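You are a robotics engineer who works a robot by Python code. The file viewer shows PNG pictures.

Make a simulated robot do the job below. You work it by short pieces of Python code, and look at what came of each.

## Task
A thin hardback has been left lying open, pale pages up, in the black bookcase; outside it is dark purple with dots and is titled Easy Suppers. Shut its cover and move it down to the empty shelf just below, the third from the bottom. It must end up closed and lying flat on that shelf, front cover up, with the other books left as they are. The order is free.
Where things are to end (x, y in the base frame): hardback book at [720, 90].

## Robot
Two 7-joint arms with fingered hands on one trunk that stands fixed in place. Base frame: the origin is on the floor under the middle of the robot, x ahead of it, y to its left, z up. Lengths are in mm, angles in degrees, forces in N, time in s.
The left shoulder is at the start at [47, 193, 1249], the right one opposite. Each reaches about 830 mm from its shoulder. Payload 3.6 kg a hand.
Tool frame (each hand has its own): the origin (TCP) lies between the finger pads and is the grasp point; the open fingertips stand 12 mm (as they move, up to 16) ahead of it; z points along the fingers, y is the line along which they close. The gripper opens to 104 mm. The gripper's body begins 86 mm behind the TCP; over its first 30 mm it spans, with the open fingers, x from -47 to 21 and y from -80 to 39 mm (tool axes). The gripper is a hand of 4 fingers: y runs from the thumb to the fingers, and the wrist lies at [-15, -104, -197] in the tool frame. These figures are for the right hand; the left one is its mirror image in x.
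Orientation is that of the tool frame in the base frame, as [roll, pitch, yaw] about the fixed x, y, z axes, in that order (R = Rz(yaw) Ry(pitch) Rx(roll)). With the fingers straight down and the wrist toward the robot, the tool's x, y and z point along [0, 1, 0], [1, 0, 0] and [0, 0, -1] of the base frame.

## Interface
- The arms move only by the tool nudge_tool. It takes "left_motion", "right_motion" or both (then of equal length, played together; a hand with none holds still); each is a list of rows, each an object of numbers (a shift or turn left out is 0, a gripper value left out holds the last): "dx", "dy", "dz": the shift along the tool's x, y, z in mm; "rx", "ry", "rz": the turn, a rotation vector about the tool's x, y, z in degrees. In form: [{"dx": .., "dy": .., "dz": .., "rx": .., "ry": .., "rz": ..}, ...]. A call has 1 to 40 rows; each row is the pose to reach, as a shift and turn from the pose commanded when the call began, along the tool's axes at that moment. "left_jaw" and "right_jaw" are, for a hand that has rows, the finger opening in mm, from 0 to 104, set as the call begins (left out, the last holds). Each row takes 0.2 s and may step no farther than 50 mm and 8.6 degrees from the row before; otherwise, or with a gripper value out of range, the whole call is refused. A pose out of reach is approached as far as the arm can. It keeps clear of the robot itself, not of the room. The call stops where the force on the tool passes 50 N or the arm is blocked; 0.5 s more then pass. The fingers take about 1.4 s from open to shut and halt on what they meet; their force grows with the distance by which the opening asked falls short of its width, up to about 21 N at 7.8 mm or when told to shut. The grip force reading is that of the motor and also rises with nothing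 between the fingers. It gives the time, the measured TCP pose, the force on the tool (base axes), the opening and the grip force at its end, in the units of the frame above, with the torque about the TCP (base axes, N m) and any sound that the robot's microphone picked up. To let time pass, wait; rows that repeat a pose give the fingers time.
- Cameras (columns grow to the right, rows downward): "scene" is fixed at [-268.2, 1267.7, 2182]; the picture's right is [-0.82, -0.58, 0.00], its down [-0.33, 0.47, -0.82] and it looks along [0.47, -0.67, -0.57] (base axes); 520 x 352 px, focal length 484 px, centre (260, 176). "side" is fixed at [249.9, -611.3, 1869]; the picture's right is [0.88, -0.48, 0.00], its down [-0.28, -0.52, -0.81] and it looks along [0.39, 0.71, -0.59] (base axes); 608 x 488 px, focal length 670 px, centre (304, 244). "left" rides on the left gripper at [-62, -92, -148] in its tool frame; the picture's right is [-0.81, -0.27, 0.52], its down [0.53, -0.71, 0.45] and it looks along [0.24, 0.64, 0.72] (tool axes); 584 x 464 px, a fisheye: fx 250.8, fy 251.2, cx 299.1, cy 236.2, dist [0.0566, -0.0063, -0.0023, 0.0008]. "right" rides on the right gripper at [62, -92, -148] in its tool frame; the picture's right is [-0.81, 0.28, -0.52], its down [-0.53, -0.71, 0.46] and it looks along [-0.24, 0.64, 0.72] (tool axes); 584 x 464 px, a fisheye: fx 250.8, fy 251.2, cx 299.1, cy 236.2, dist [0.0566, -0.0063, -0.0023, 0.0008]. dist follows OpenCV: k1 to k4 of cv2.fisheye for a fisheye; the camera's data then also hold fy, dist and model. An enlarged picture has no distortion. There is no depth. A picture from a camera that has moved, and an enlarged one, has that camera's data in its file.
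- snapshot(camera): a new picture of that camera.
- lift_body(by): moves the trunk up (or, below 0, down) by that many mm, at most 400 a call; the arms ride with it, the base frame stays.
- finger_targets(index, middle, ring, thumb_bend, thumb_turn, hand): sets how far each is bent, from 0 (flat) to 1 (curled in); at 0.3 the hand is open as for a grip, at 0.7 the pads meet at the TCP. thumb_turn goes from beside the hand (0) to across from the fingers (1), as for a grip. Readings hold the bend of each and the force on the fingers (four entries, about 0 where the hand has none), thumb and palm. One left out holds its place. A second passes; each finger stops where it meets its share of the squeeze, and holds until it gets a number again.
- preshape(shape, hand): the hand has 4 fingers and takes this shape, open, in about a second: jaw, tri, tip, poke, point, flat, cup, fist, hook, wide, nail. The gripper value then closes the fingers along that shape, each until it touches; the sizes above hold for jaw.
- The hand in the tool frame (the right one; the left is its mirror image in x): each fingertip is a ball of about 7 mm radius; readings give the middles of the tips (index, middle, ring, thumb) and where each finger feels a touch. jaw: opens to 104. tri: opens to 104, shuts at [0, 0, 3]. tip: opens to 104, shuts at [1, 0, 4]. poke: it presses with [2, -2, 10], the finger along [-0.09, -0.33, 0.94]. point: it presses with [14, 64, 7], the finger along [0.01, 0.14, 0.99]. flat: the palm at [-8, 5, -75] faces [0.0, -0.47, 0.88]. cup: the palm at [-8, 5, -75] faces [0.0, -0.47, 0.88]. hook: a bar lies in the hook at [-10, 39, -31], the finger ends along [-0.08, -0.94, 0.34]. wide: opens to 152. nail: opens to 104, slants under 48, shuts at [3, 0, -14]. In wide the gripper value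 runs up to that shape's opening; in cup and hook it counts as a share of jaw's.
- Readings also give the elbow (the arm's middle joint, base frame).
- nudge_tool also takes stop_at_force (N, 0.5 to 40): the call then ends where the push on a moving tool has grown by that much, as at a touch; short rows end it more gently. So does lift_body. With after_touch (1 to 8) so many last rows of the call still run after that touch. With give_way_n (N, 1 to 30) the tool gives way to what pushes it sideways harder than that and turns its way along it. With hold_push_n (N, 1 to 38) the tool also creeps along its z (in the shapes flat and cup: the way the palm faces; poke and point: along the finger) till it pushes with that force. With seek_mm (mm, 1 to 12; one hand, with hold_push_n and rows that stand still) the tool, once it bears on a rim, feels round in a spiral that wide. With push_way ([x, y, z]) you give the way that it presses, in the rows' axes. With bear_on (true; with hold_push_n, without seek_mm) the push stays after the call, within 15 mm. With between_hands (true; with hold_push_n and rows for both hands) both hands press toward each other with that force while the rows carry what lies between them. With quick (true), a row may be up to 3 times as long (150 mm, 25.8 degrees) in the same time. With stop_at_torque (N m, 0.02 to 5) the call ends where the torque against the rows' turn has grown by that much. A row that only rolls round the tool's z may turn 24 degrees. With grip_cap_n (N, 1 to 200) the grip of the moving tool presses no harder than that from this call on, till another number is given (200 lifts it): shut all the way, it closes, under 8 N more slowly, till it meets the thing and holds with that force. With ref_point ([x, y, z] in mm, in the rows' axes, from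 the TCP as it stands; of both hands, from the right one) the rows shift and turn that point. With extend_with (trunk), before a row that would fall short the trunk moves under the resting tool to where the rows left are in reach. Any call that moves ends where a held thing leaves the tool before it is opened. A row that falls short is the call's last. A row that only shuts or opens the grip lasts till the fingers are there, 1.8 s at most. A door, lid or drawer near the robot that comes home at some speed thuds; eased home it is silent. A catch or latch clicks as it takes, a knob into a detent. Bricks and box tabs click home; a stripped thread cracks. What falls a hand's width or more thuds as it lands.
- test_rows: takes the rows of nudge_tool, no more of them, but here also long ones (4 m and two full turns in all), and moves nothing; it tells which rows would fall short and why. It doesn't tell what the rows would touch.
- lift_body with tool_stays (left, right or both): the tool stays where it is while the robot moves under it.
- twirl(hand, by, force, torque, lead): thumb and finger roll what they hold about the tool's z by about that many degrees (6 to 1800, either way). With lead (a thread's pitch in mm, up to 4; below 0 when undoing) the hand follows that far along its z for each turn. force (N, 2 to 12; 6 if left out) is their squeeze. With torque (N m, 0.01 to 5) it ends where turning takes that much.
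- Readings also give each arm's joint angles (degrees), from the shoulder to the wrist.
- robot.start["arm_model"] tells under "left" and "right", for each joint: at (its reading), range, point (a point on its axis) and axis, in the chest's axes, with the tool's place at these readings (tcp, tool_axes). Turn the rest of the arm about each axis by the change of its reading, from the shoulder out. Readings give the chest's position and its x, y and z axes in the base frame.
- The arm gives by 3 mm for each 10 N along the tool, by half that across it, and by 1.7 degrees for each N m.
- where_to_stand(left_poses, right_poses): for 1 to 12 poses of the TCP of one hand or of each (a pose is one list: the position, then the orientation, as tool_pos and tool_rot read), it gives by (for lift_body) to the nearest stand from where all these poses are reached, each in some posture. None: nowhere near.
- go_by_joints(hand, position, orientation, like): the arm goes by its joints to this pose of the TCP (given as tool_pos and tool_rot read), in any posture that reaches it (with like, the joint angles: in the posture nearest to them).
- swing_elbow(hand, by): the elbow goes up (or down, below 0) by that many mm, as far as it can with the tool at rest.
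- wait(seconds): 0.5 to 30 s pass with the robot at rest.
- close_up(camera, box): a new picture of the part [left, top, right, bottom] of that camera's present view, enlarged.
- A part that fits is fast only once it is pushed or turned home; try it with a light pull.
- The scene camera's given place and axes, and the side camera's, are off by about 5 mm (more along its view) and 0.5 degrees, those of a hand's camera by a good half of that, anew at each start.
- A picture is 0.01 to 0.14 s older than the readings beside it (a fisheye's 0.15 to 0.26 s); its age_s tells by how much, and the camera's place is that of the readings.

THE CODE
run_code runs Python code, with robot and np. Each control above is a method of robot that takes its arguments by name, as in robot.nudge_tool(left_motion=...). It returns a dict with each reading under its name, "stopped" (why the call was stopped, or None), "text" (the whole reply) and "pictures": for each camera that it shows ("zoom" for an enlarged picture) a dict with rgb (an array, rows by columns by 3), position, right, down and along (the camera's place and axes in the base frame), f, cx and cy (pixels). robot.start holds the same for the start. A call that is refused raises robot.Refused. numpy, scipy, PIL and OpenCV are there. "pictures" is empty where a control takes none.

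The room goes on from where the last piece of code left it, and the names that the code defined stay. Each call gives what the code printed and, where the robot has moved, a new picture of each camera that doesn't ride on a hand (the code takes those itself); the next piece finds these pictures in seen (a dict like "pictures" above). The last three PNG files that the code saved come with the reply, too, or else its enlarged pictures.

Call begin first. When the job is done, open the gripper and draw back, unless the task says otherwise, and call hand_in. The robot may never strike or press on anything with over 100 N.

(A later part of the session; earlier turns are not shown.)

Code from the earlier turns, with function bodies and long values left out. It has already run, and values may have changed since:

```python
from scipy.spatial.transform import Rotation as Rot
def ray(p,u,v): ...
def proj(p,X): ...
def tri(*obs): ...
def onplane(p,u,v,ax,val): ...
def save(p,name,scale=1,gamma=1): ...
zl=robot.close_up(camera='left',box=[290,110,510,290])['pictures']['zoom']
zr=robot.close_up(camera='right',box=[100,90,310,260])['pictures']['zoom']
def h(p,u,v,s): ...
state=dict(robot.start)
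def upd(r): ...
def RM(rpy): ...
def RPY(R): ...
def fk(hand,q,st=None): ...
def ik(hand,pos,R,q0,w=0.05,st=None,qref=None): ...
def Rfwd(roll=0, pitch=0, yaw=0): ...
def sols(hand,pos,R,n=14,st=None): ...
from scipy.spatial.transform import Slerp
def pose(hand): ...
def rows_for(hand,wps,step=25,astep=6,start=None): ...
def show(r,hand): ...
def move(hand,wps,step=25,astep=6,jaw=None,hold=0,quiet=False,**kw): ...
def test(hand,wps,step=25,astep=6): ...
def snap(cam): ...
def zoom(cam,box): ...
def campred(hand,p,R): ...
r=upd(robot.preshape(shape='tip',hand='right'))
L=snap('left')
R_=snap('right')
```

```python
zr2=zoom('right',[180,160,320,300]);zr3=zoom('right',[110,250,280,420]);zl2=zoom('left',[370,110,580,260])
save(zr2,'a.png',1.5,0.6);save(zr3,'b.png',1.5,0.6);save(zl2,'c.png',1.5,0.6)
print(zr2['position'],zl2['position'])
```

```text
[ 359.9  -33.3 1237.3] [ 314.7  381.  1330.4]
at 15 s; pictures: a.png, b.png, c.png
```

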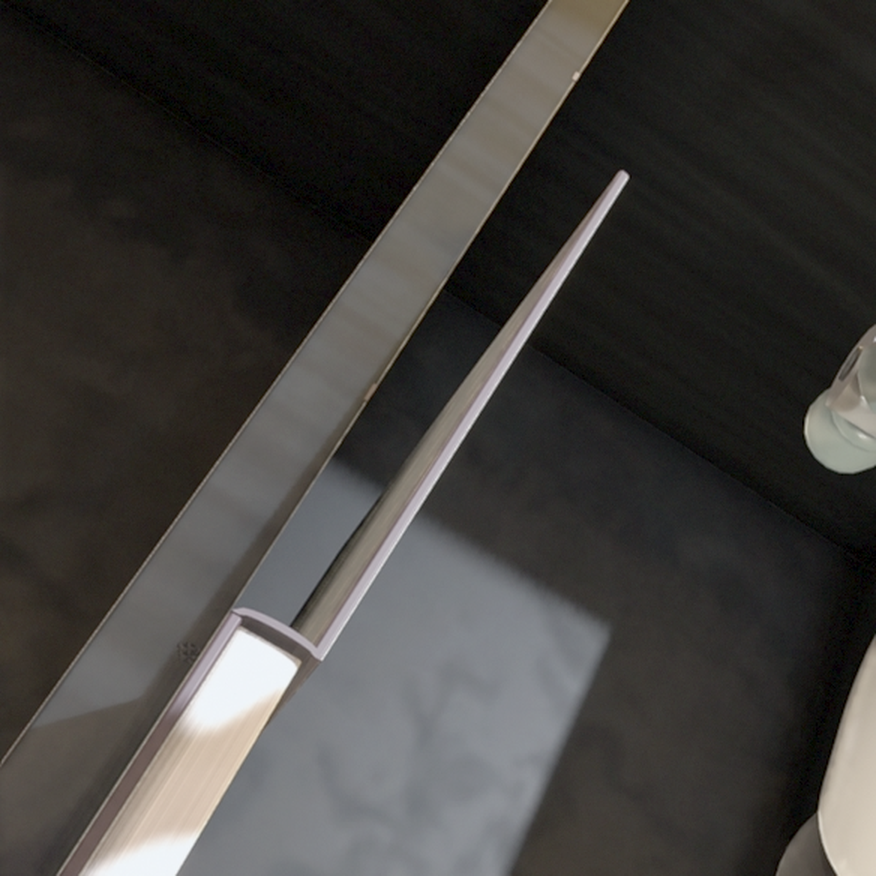

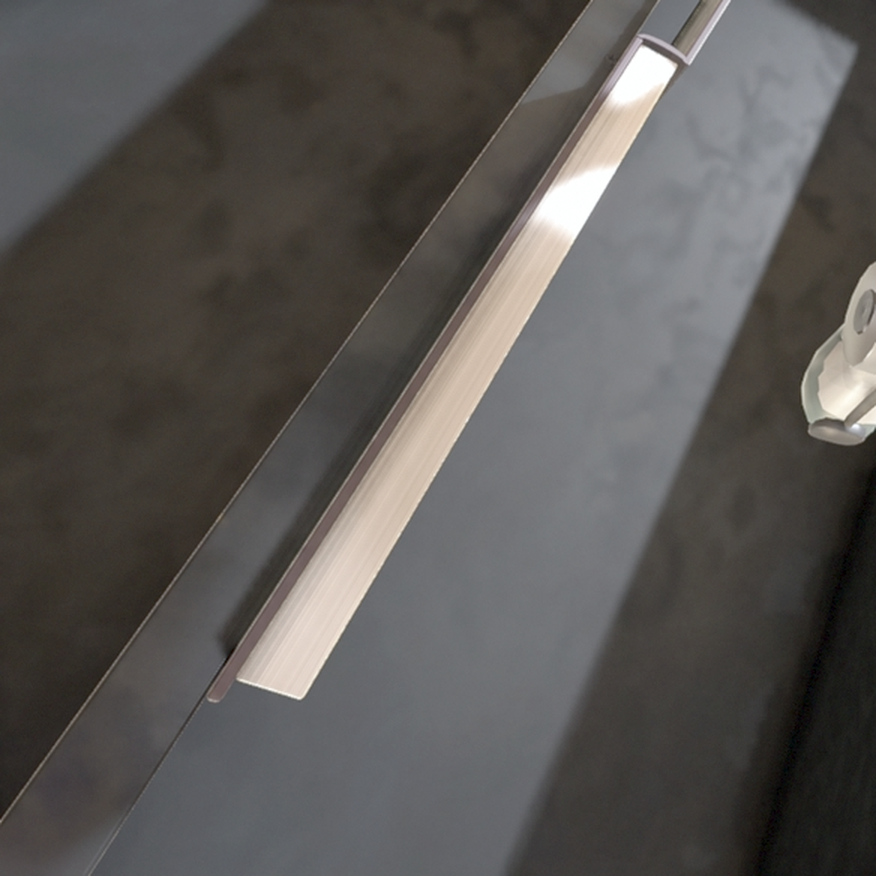

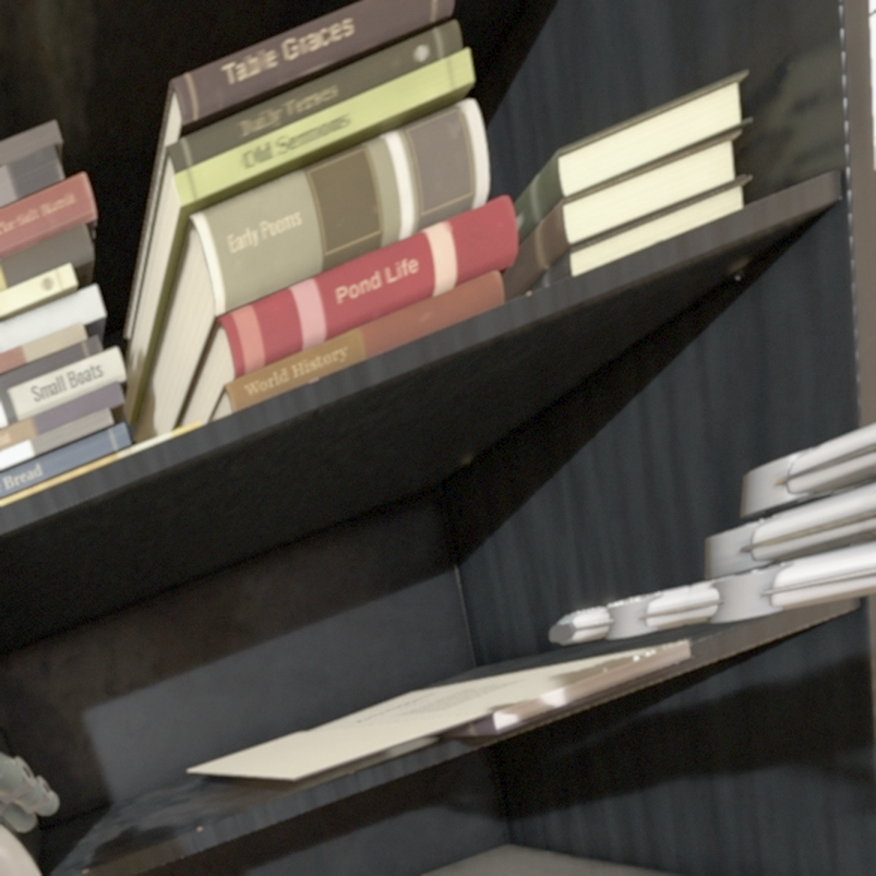

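```python
pts={
'cover near-left':[h(zr2,627,174,1.5),h(zr,208,403,1.5),h(zl,158,688,1.5),h(zl2,294,780,1.5)],
'cover far-left':[h(zr,453,262,1.5),h(zl2,188,770,1.5),h(zl,51,472,1.5)],
'hinge near':[h(zr2,322,658,1.5),h(zr,471,571,1.5),h(zl,387,559,1.5)],
'page near right':[h(zr3,303,699,1.5),h(zr,686,702,1.5),h(zl,651,403,1.5),h(zl2,690,642,1.5)],
'back near right':[h(zr3,215,702,1.5),h(zr,685,715,1.5),h(zl,659,417,1.5)],
'back near spine':[h(zr2,235,609,1.5),h(zr,469,583,1.5),h(zl,391,569,1.5)],
'shelf4 mark':[h(zr2,576,76,1.5),h(zr,149,331,1.5),h(zl,70,704,1.5),h(zl2,199,829,1.5)],
'shelf3 left front':[h(R_,276,93,1.5),h(zr,14,511,1.5),h(zl,86,868,1.5),h(L,524,638,1.5)],
'shelf3 back left':[h(R_,243,226,1.5),h(zr,207,408,1.5)],
'shelf3 back right':[h(L,790,374,1.5),h(zl2,510,845,1.5)],
}
for n,o in pts.items():
    print(n,tri(*o[:2]),tri(*o))
for n,o in [('shelf4 lower',h(zr2,415,187,1.5)),('shelf4 top',h(zr2,372,391,1.5)),('shelf4 top',h(zr3,90,874,1.5)),('shelf5 lower',h(zl2,400,392,1.5)),('sh5 right',h(zl2,838,202,1.5))]:
    print(n,onplane(*o,0,624))
```

```text
cover near-left (array([ 586.4,  223.4, 1259. ]), [3.4, 3.4]) (array([ 585.4,  223.2, 1258.3]), [2.8, 4.2, 1.0, 1.5])
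cover far-left (array([ 798.7,  221.9, 1259.6]), [0.6, 0.6]) (array([ 797.4,  222.9, 1259.6]), [1.6, 1.1, 2.0])
hinge near (array([ 587. ,   78.4, 1254.9]), [3.8, 3.8]) (array([ 585.4,   77.9, 1254.9]), [3.5, 4.3, 1.3])
page near right (array([ 591.4,  -63.9, 1253. ]), [1.9, 1.9]) (array([ 587.8,  -64.7, 1252.8]), [3.1, 3.0, 2.3, 2.2])
back near right (array([ 591.6,  -68. , 1240.3]), [2.4, 2.4]) (array([ 586.8,  -68.3, 1241.4]), [3.6, 3.6, 3.4])
back near spine (array([ 590.1,   79.4, 1238.8]), [4.3, 4.3]) (array([ 587.5,   77.9, 1239.4]), [4.5, 4.6, 1.8])
shelf4 mark (array([ 622. ,  285.6, 1237.2]), [3.4, 3.4]) (array([ 621.4,  286. , 1236.6]), [2.7, 4.2, 1.4, 0.6])
shelf3 left front (array([620.4, 423.3, 956.9]), [2.7, 2.7]) (array([621.2, 426.9, 952.5]), [2.6, 4.0, 2.3, 5.2])
shelf3 back left (array([ 779.2,  364.2, 1007.7]), [25.4, 25.4]) (array([ 779.2,  364.2, 1007.7]), [25.4, 25.4])
shelf3 back right (array([ 314.7,  381. , 1330.4]), [0.0, 0.0]) (array([ 314.7,  381. , 1330.4]), [0.0, 0.0])
shelf4 lower [ 624.   222.8 1219.5]
shelf4 top [ 624.   163.3 1237.6]
shelf4 top [ 624.   -94.7 1238.6]
shelf5 lower [ 624.    54.6 1487. ]
sh5 right [ 624.  -257.8 1495.5]
at 15 s; pictures: none, as the robot has not moved
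```

```python
HY,HZ=77,1254.5
def arc(th,r=115,x=600):
    roll=np.interp(th,[0,180],[-152,-20])
    return ([x,HY+r*np.cos(np.radians(th)),HZ+r*np.sin(np.radians(th))],Rfwd(roll))
test('right',[arc(1.5,x=550),arc(1.5)]+[arc(t) for t in range(10,171,10)],step=50,astep=8.5)
r=move('right',[arc(1.5,x=555)],jaw=28,step=20,astep=6,hold=1)
L=snap('left');R_=snap('right');save(L,'L.png',1.5,0.6);save(R_,'R.png',1.5,0.6)
```

```text
every row is in reach
right fingertips at the last pose, as now bent (base frame): [[602.0, -10.0, 1325.0], [553.0, -46.0, 1274.0], [545.0, -62.0, 1279.0], [602.0, -64.0, 1220.0]]
t 20.2 stopped: None
   tool_pos [555.4, 192.7, 1254.2]
   tool_rot [-90.1, 29.0, -90.1]
   contact_force [0.6, -0.5, -0.4]
   moment [0.0, 0.03, 0.03]
   grip_width 25.7
   gripper_force 0.1
   finger forces [0.0, 0.0, 0.1, 0.0, 0.0, 0.0]
   fingertips [[0.6, 20.5, 4.2], [-9.1, -4.7, -46.3], [-25.1, -6.9, -56.0], [0.0, -22.0, 3.4]]
   joint angles [143.3, -7.6, -105.6, 86.0, 64.4, -60.3, -55.6]
   elbow [305.7, -123.8, 1409.7]
at 20 s; pictures: scene, side, L.png, R.png
```

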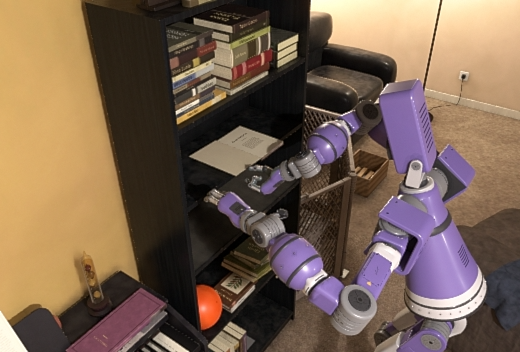

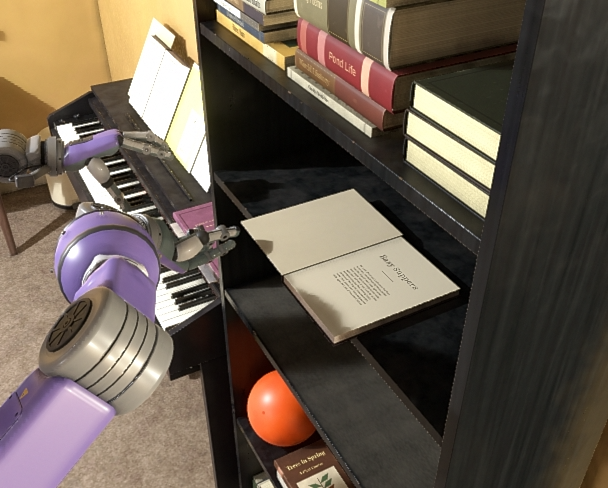

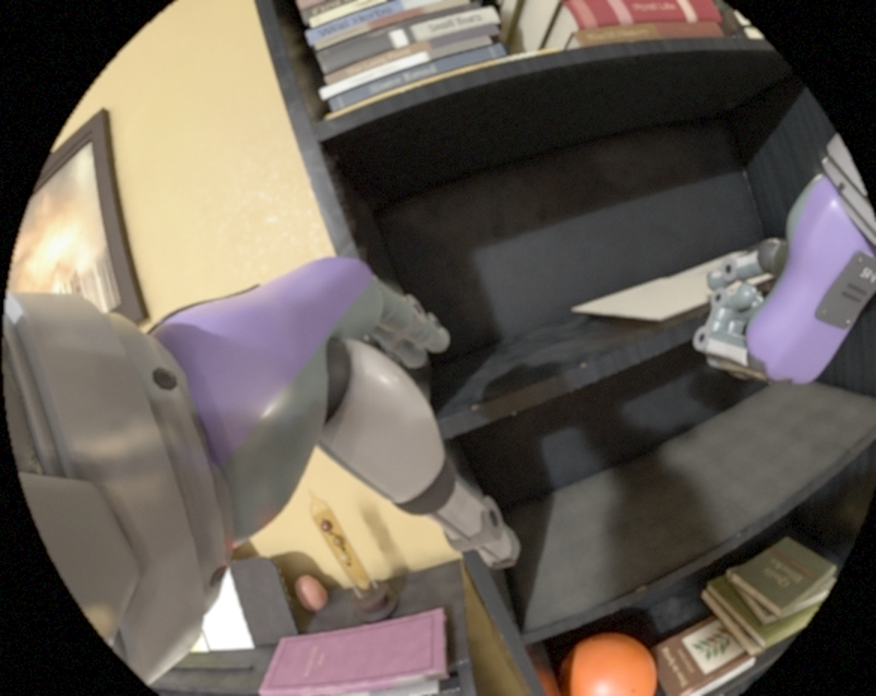

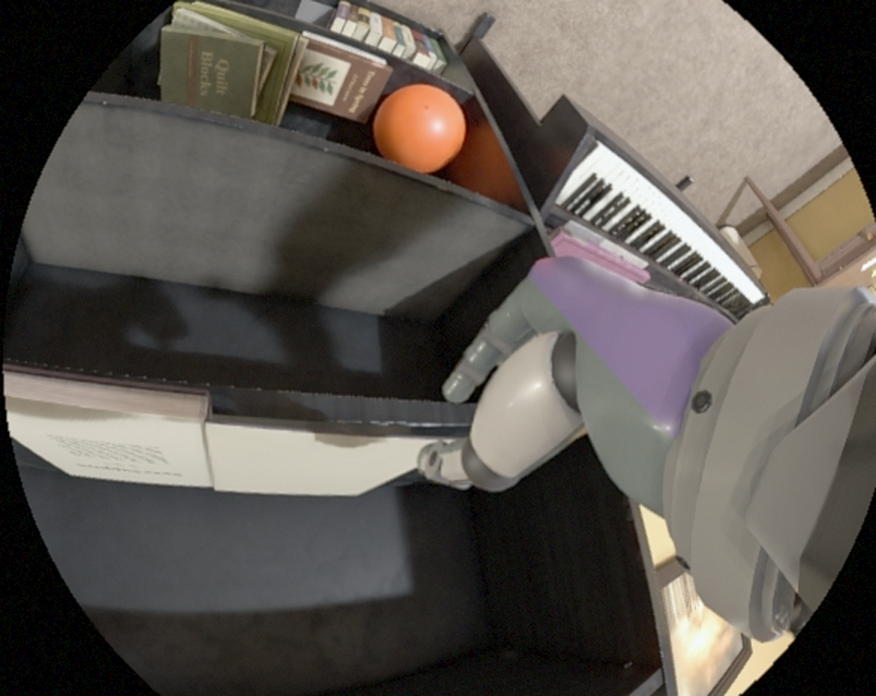

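```python
r=move('right',[arc(1.8,x=570),arc(1.8,x=600)],step=8,stop_at_force=3)
save(zoom('left',[380,140,540,270]),'L.png',1.3,0.6);save(zoom('right',[220,220,380,350]),'R.png',1.3,0.6)
save(zoom('side',[190,180,330,300]),'S.png',1.3,0.7)
```

```text
t 22.4 stopped: None
   tool_pos [599.1, 190.8, 1262.1]
   tool_rot [-89.9, 29.2, -89.9]
   contact_force [-0.5, 1.3, -0.7]
   moment [0.02, 0.02, -0.03]
   grip_width 25.7
   gripper_force 0.1
   finger forces [0.1, 0.0, 0.0, 0.0, 0.0, 0.0]
   fingertips [[0.6, 20.5, 4.2], [-9.1, -4.7, -46.3], [-25.1, -6.9, -56.0], [0.0, -22.0, 3.4]]
   joint angles [133.4, -6.8, -97.7, 76.4, 59.0, -62.9, -67.6]
   elbow [328.2, -125.3, 1368.4]
at 22 s; pictures: scene, side, L.png, R.png, S.png
```

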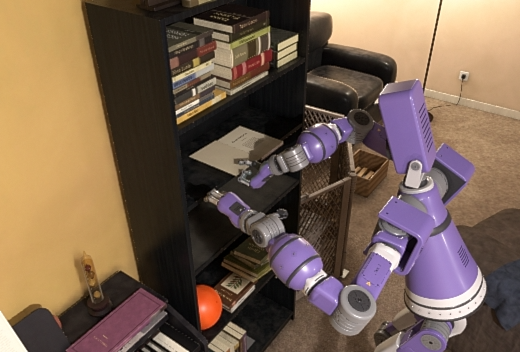

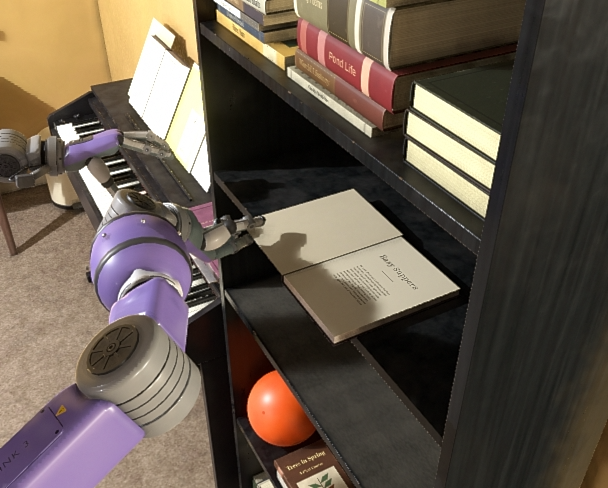

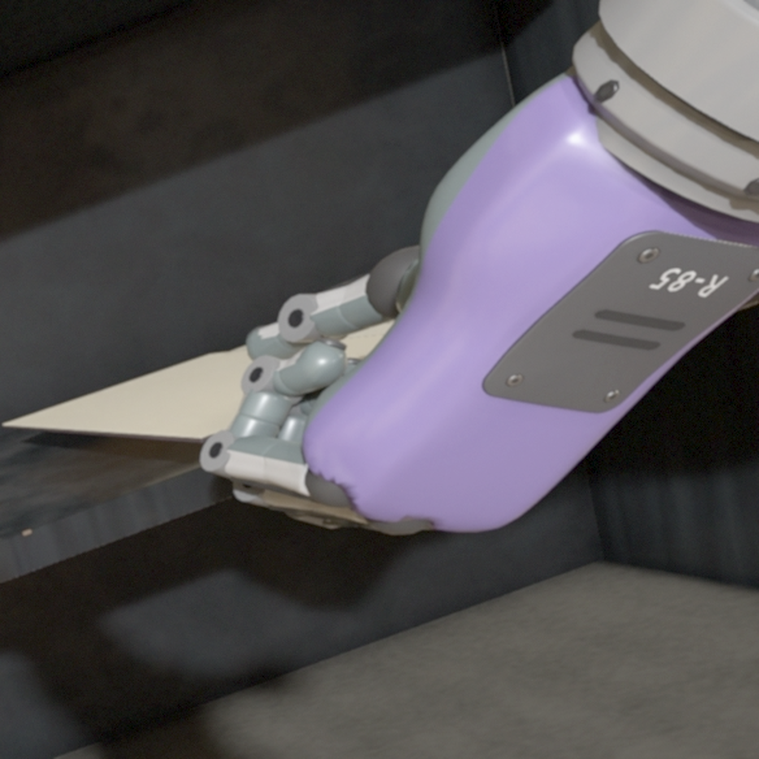

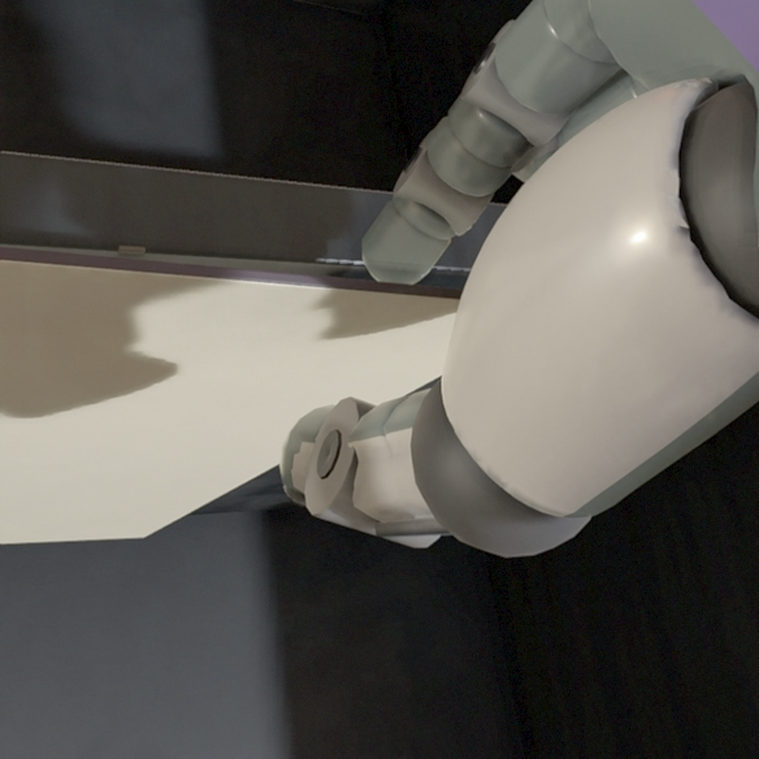

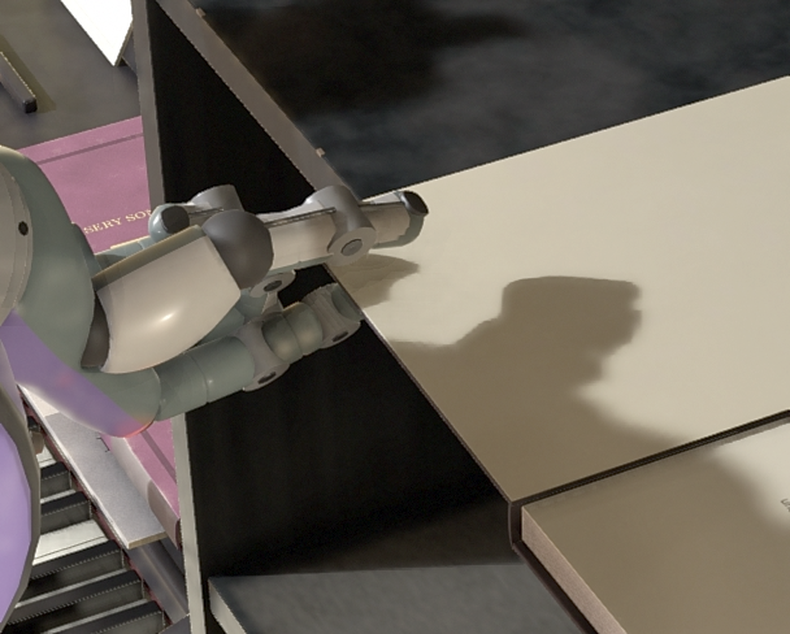

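```python
r=move('right',[arc(t,x=np.interp(t,[0,10,20],[600,601,605])) for t in range(6,51,4)],step=12,stop_at_force=6)
save(snap('left'),'L.png',1.5,0.6);save(snap('right'),'R.png',1.5,0.6)
```

```text
t 26.6 stopped: None
   tool_pos [605.9, 149.9, 1341.7]
   tool_rot [-90.3, 65.0, -90.4]
   contact_force [0.0, -0.2, -0.4]
   moment [0.02, 0.0, -0.06]
   grip_width 28.3
   gripper_force 0.1
   finger forces [0.4, 0.0, 0.1, 0.1, 0.0, 0.0]
   fingertips [[-0.3, 21.7, 3.5], [-9.1, -4.7, -46.3], [-25.1, -6.9, -56.0], [0.0, -22.0, 3.4]]
   joint angles [127.0, 9.2, -82.5, 89.4, 43.4, -54.2, -44.7]
   elbow [345.8, -212.1, 1339.1]
at 27 s; pictures: scene, side, L.png, R.png
```

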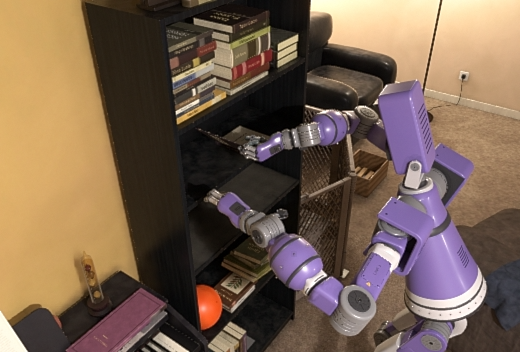

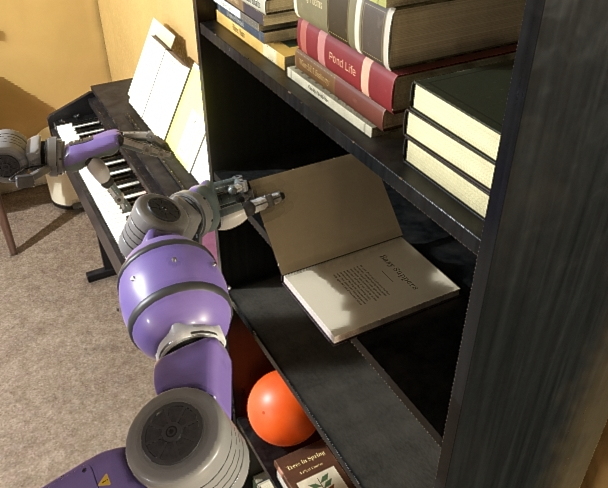

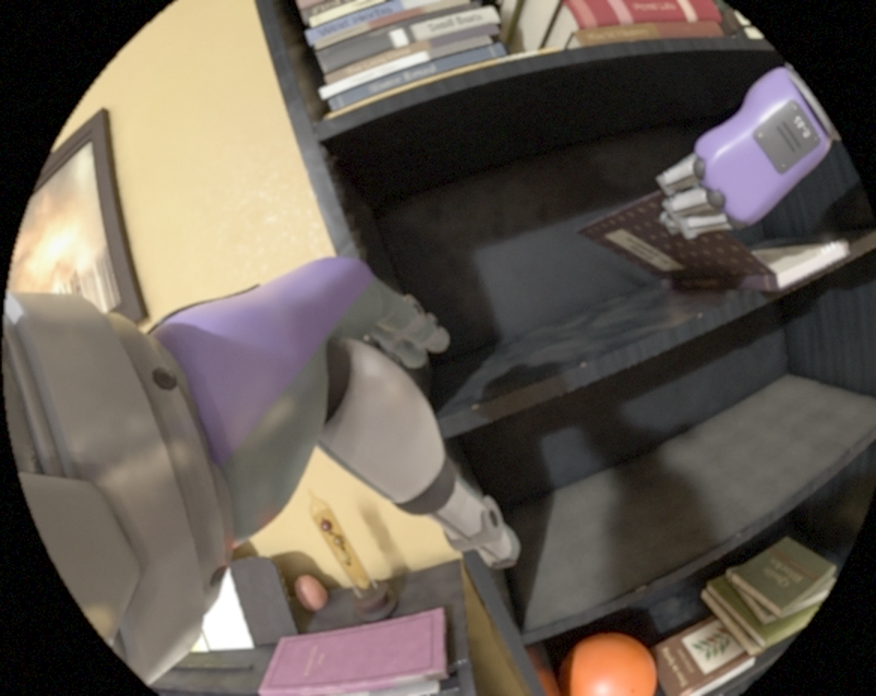

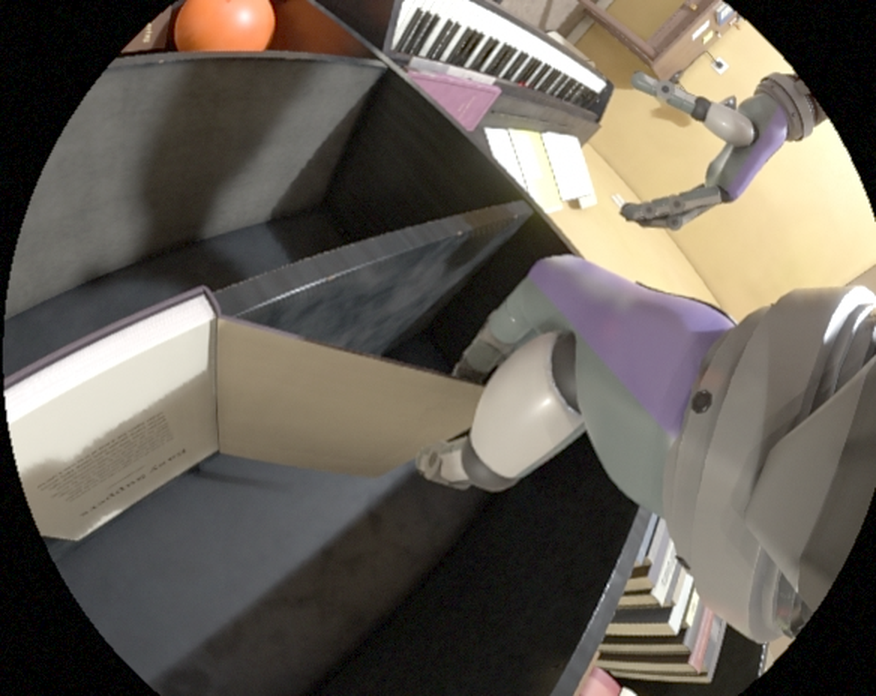

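```python
r=move('right',[arc(t,x=606) for t in range(54,151,4)],step=12,stop_at_force=6)
save(snap('left'),'L.png',1.5,0.6);save(snap('right'),'R.png',1.5,0.6)
```

```text
t 34.9 stopped: None
   tool_pos [607.9, -21.6, 1311.6]
   tool_rot [89.9, 42.5, 90.0]
   contact_force [0.0, 0.2, -0.6]
   moment [-0.06, -0.01, 0.03]
   grip_width 28.6
   gripper_force 0.0
   finger forces [0.1, 0.0, 0.0, 0.0, 0.5, 0.0]
   fingertips [[-0.3, 21.7, 3.5], [-9.1, -4.7, -46.3], [-25.1, -6.9, -56.0], [0.0, -22.0, 3.4]]
   joint angles [69.8, 25.0, -41.2, 114.5, -19.0, -33.1, 12.8]
   elbow [284.2, -310.3, 1080.3]
at 35 s; pictures: scene, side, L.png, R.png
```

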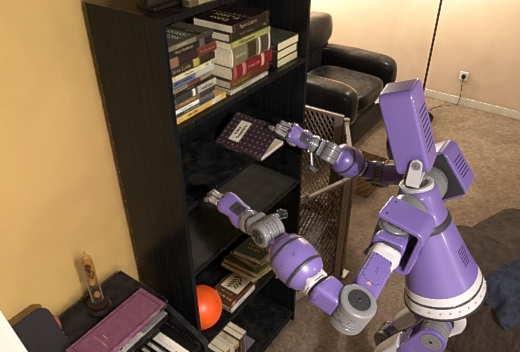

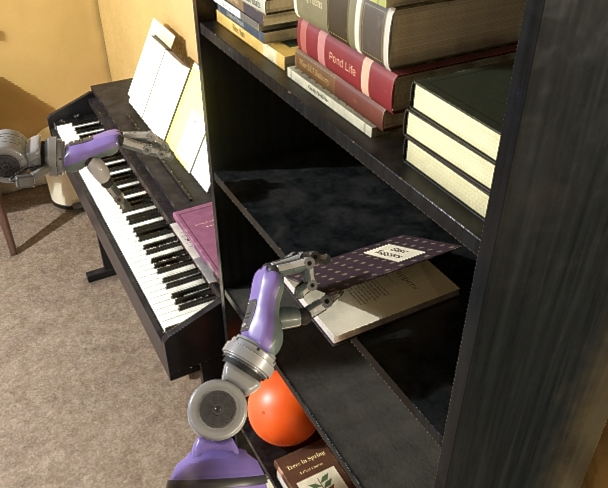

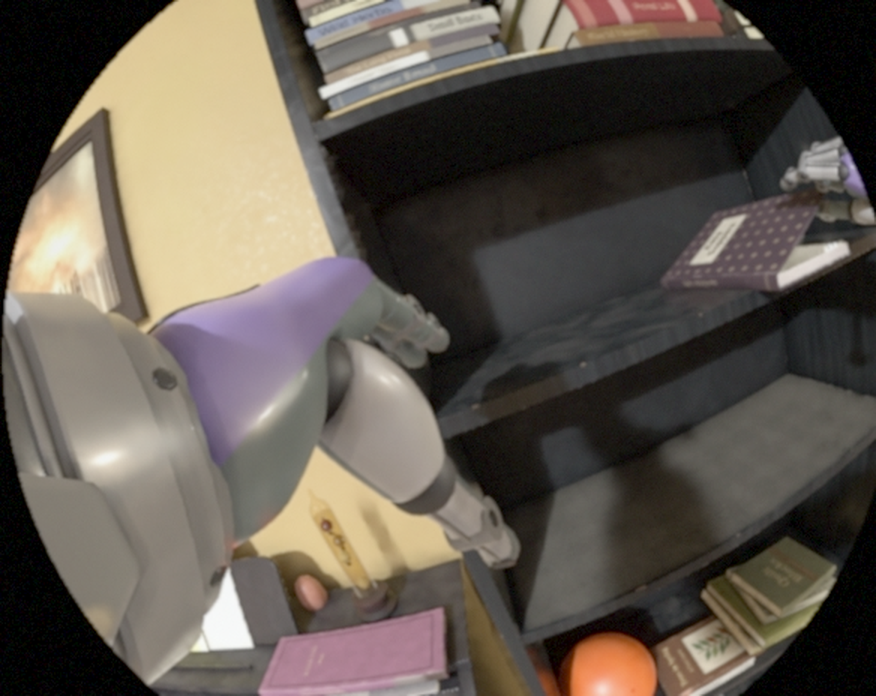

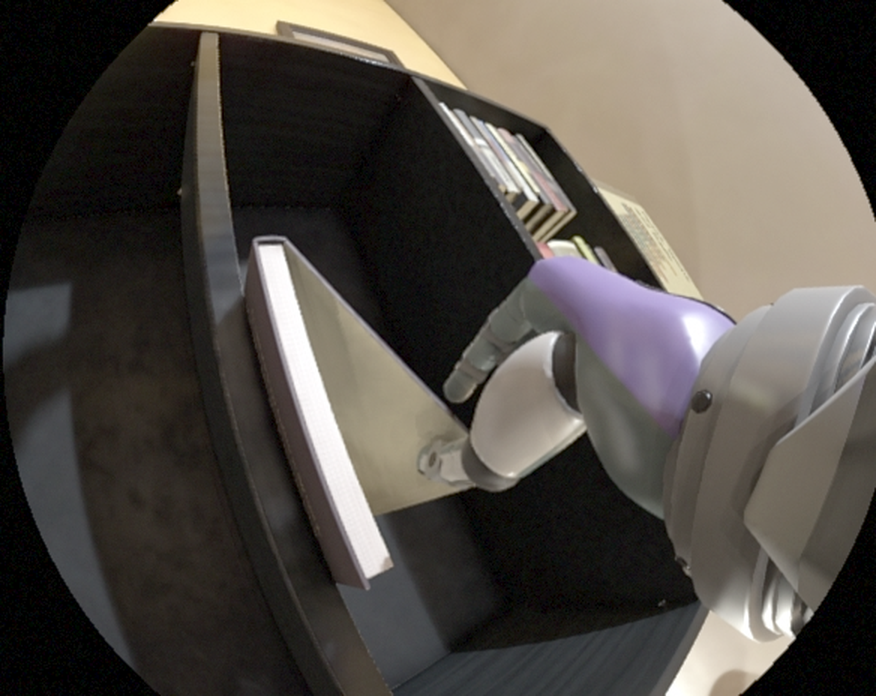

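```python
p,Rr=arc(162,r=118,x=603)
r=move('right',[arc(156,x=605),(p,Rr)],step=6,stop_at_force=4)
r=move('right',[([545,p[1],p[2]],Rr)],step=8,hold=2);print(r['text'][-300:])
save(snap('left'),'L.png',1.5,0.6);save(snap('right'),'R.png',1.5,0.6)
```

```text
t 36.5 stopped: None
   tool_pos [601.3, -35.3, 1290.4]
   tool_rot [90.0, 32.7, 89.9]
   contact_force [-0.8, -0.2, -0.4]
   moment [-0.02, -0.01, 0.02]
   grip_width 28.6
   gripper_force 0.0
   finger forces [0.0, 0.1, 0.0, 0.0, 0.4, 0.1]
   fingertips [[-0.3, 21.7, 3.5], [-9.1, -4.7, -46.3], [-25.1, -6.9, -56.0], [0.0, -22.0, 3.4]]
   joint angles [59.1, 18.9, -33.5, 115.4, -28.5, -28.7, 18.5]
   elbow [255.0, -275.6, 1032.0]
t 38.6 stopped: None
   tool_pos [545.8, -35.4, 1291.1]
   tool_rot [90.1, 33.4, 90.0]
   contact_force [0.3, 0.5, -0.3]
   moment [0.03, -0.04, 0.02]
   grip_width 31.2
   gripper_force 0.1
   finger forces [0.0, 0.0, 0.0, 0.0, 0.1, 0.0]
   fingertips [[-0.3, 21.7, 3.5], [-9.1, -4.7, -46.3], [-25.1, -6.9, -56.0], [0.0, -22.0, 3.4]]
   joint angles [55.1, 22.0, -35.1, 128.0, -26.9, -36.9, 15.0]
   elbow [237.4, -293.7, 1021.4]
1, 128.0, -26.9, -36.9, 15.0]
right_elbow: [237.4, -293.7, 1021.4]
right joints allow a turn about the tool's z of: [40.0, -290.0]
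trunk travel left (down, up): [-475.0, 61.0]
chest position: [27.8, 0.6, 1256.0]
chest axes: [[0.9419, 0.0, -0.3358], [0.0, 1.0, 0.0], [0.3358, 0.0, 0.9419]]
heard: thud
at 39 s; pictures: scene, side, L.png, R.png
```

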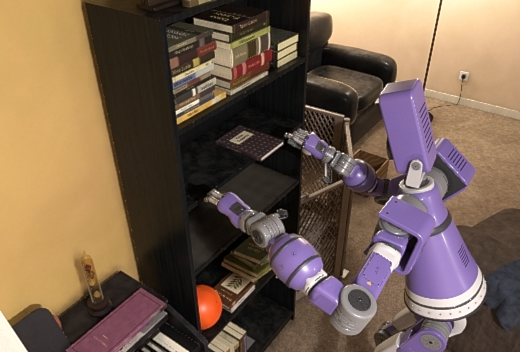

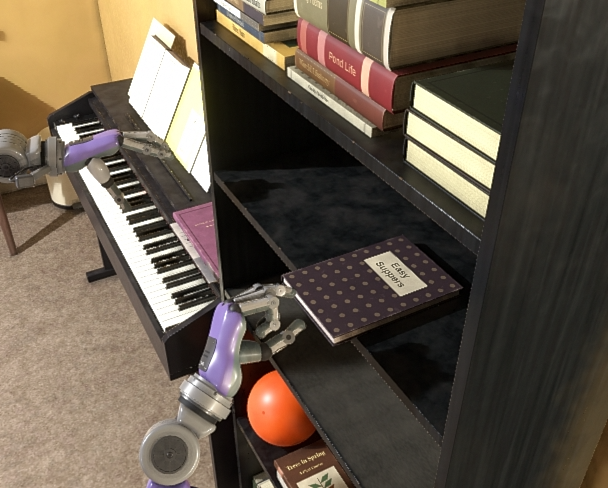

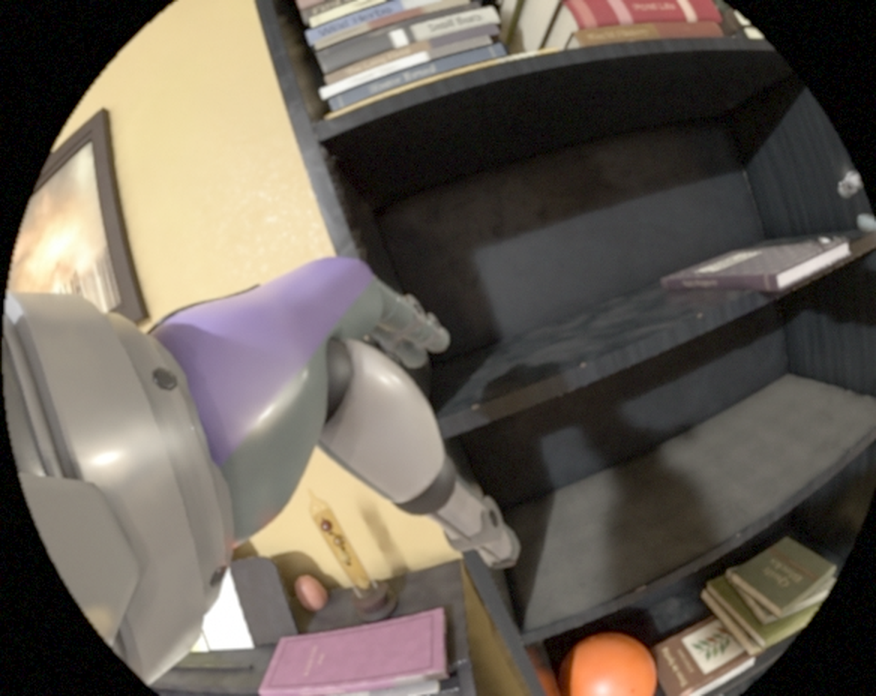

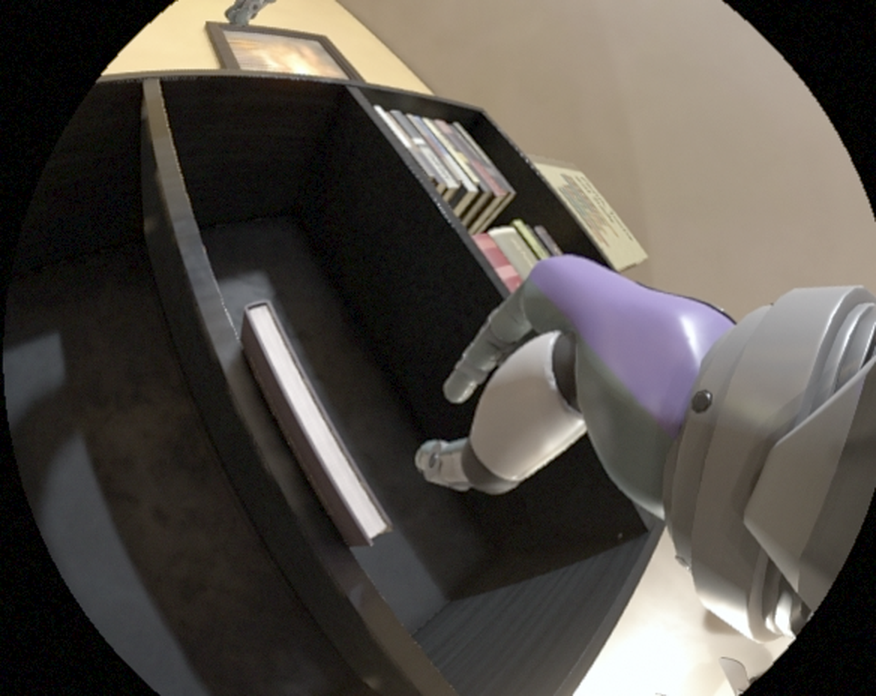

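```python
r=move('right',[([520,0,1247],Rfwd(0,-5))],step=15,quiet=True)
for sh in('tri','jaw'):
    r=upd(robot.preshape(shape=sh,hand='right'))
    r=move('right',[([520,0,1247],Rfwd(0,-5))],jaw=17,hold=7,quiet=True);print(sh,r['right_fingertips'],r['right_grip_width'],r['right_bend'])
    save(zoom('right',[240,150,440,350]),sh+'.png',1.2,0.6)
r=move('right',[([520,0,1247],Rfwd(0,-5))],jaw=48,hold=4)
save(zoom('side',[170,240,370,400]),'S.png',1.3,0.7)
```

```text
tri [[8.3, 15.0, 3.8], [-8.8, 15.4, 4.0], [-25.1, -6.9, -56.0], [0.2, -14.3, 2.6]] 16.2 [0.65, 0.64, 0.96, 0.64, 1.0]
jaw [[6.6, 14.4, 3.9], [-10.9, 15.0, 4.1], [-27.7, 17.4, 0.6], [0.1, -16.4, 3.0]] 17.2 [0.63, 0.64, 0.63, 0.63, 1.0]
t 47.6 stopped: None
   tool_pos [519.1, -0.7, 1248.9]
   tool_rot [84.8, 0.3, 89.8]
   contact_force [0.3, 0.1, -0.8]
   moment [0.0, 0.0, 0.0]
   grip_width 46.9
   gripper_force 0.1
   finger forces [0.1, 0.0, 0.0, 0.0, 0.0, 0.1]
   fingertips [[5.7, 31.6, 3.9], [-10.8, 30.6, 3.4], [-27.4, 32.2, 1.5], [0.2, -31.5, 3.2]]
   joint angles [37.5, 1.4, -37.9, 118.5, -92.1, -34.5, 75.7]
   elbow [164.8, -180.8, 959.0]
at 48 s; pictures: scene, side, tri.png, jaw.png, S.png
```

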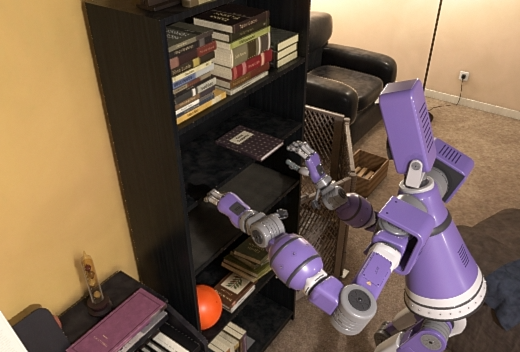

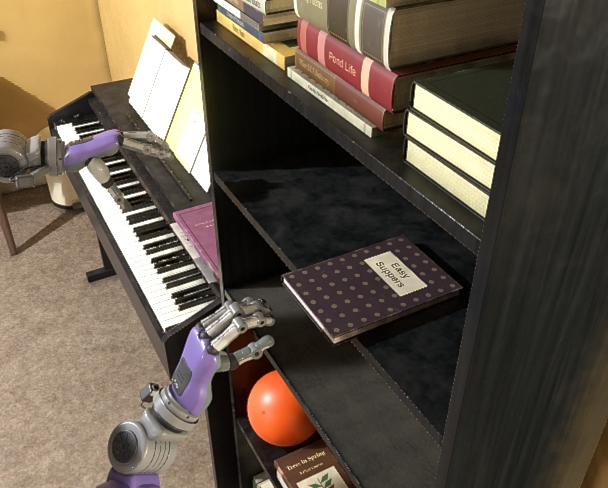

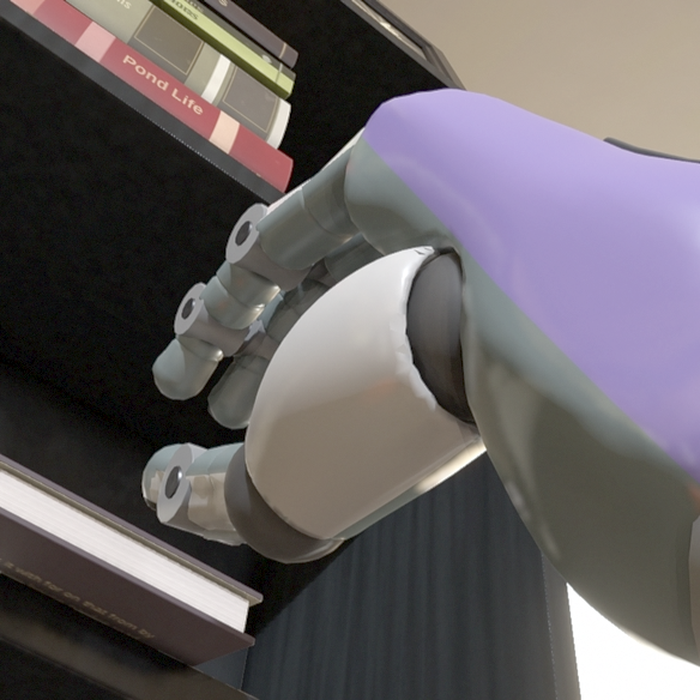

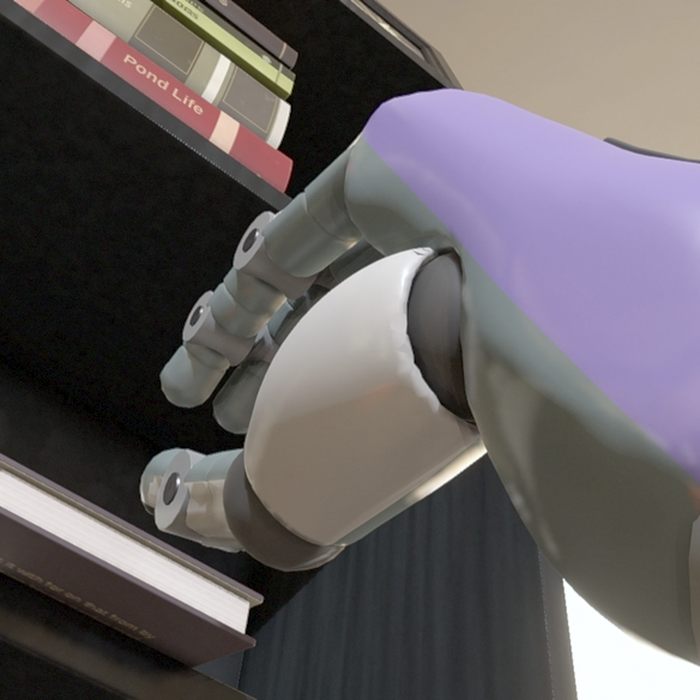

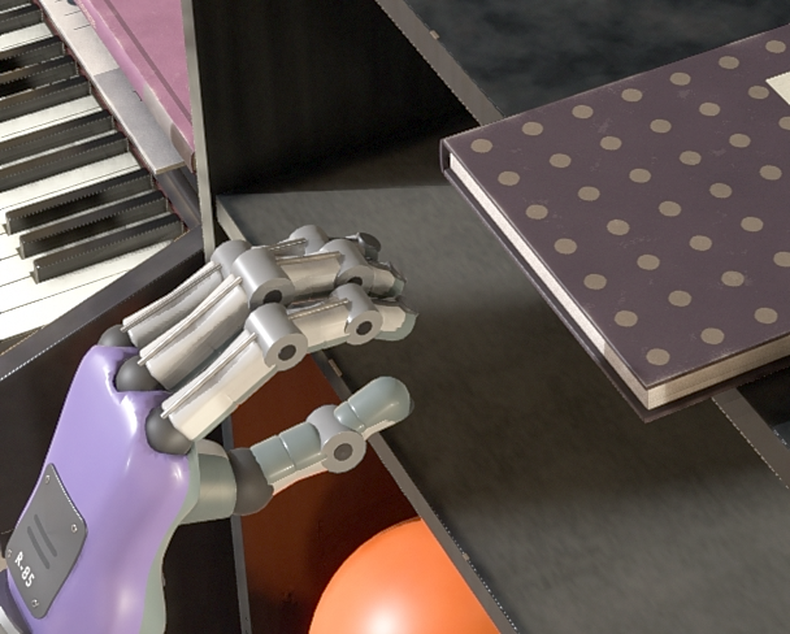

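```python
r=move('right',[([565,0,1247],Rfwd(0,0))],step=12,quiet=True)
r=move('right',[([602,0,1247],Rfwd(0,0))],step=8,stop_at_force=3)
z=[dict(dx=0)]
r=upd(robot.nudge_tool(right_motion=z*3,right_jaw=0,grip_cap_n=12));print(r['text'])
save(zoom('right',[200,150,440,390]),'R.png',1.2,0.6);save(zoom('side',[230,240,410,380]),'S.png',1.3,0.7)
```

```text
t 51.1 stopped: None
   tool_pos [602.0, -0.5, 1248.7]
   tool_rot [90.0, 0.1, 89.9]
   contact_force [-0.1, 0.3, -0.1]
   moment [0.02, 0.01, -0.01]
   grip_width 47.0
   gripper_force 0.0
   finger forces [0.0, 0.0, 0.0, 0.0, 0.0, 0.0]
   fingertips [[5.7, 31.6, 3.9], [-10.8, 30.6, 3.4], [-27.4, 32.2, 1.5], [0.2, -31.5, 3.2]]
   joint angles [56.1, 8.6, -44.2, 104.6, -76.4, -45.9, 78.5]
   elbow [247.6, -219.8, 1010.2]
time: 53.4
left_tool_pos: [490.1, 398.7, 1270.8]
left_tool_rot: [136.9, 14.0, 79.3]
left_contact_force: [-0.3, -1.5, -0.3]
left_mean force: [0.04, 0.0, -0.02]
left_moment: [0.01, 0.05, -0.06]
left_grip_width: 103.7
left_gripper_force: 0.1
left_shape: jaw
left_bend: [0.3, 0.3, 0.3, 0.3, 0.97]
left_finger forces: [0.0, 0.1, 0.0, 0.1, 0.0, 0.0]
left_fingertips: [[-5.8, 57.5, 3.0], [12.0, 58.7, 3.3], [27.5, 60.6, 0.1], [0.1, -59.4, 2.1]]
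left_joint angles: [118.4, 101.0, -80.5, 113.5, -84.5, 26.8, -165.4]
left_elbow: [11.4, 503.9, 1251.2]
right_tool_pos: [601.7, -0.3, 1248.8]
right_tool_rot: [90.0, 0.2, 90.0]
right_contact_force: [0.5, -0.4, 2.1]
right_mean force: [-0.26, 0.11, 0.47]
right_moment: [-0.04, 0.01, -0.05]
right_grip_width: 10.3
right_gripper_force: 11.4
right_shape: jaw
right_bend: [0.68, 0.67, 0.68, 0.63, 1.0]
right_finger forces: [6.4, 5.2, 1.2, 0.1, 10.7, 0.0]
right_fingertips: [[6.1, 10.3, 4.1], [-10.5, 10.0, 5.2], [-27.0, 9.8, 0.1], [-0.2, -17.1, 3.4]]
right_touch: [[5.4, 4.9, 3.7], [-11.6, 5.5, 5.1], [-26.3, 4.9, -0.1], [0.0, -11.7, 3.0]]
right_joint angles: [56.0, 8.6, -44.2, 104.7, -76.4, -45.9, 78.5]
right_elbow: [245.6, -219.8, 1008.6]
right joints allow a turn about the tool's z of: [70.0, -320.0]
trunk travel left (down, up): [-475.0, 61.0]
chest position: [28.0, -0.6, 1256.5]
chest axes: [[0.9415, 0.0, -0.337], [0.0, 1.0, 0.0], [0.337, 0.0, 0.9415]]
at 53 s; pictures: scene, side, R.png, S.png
```

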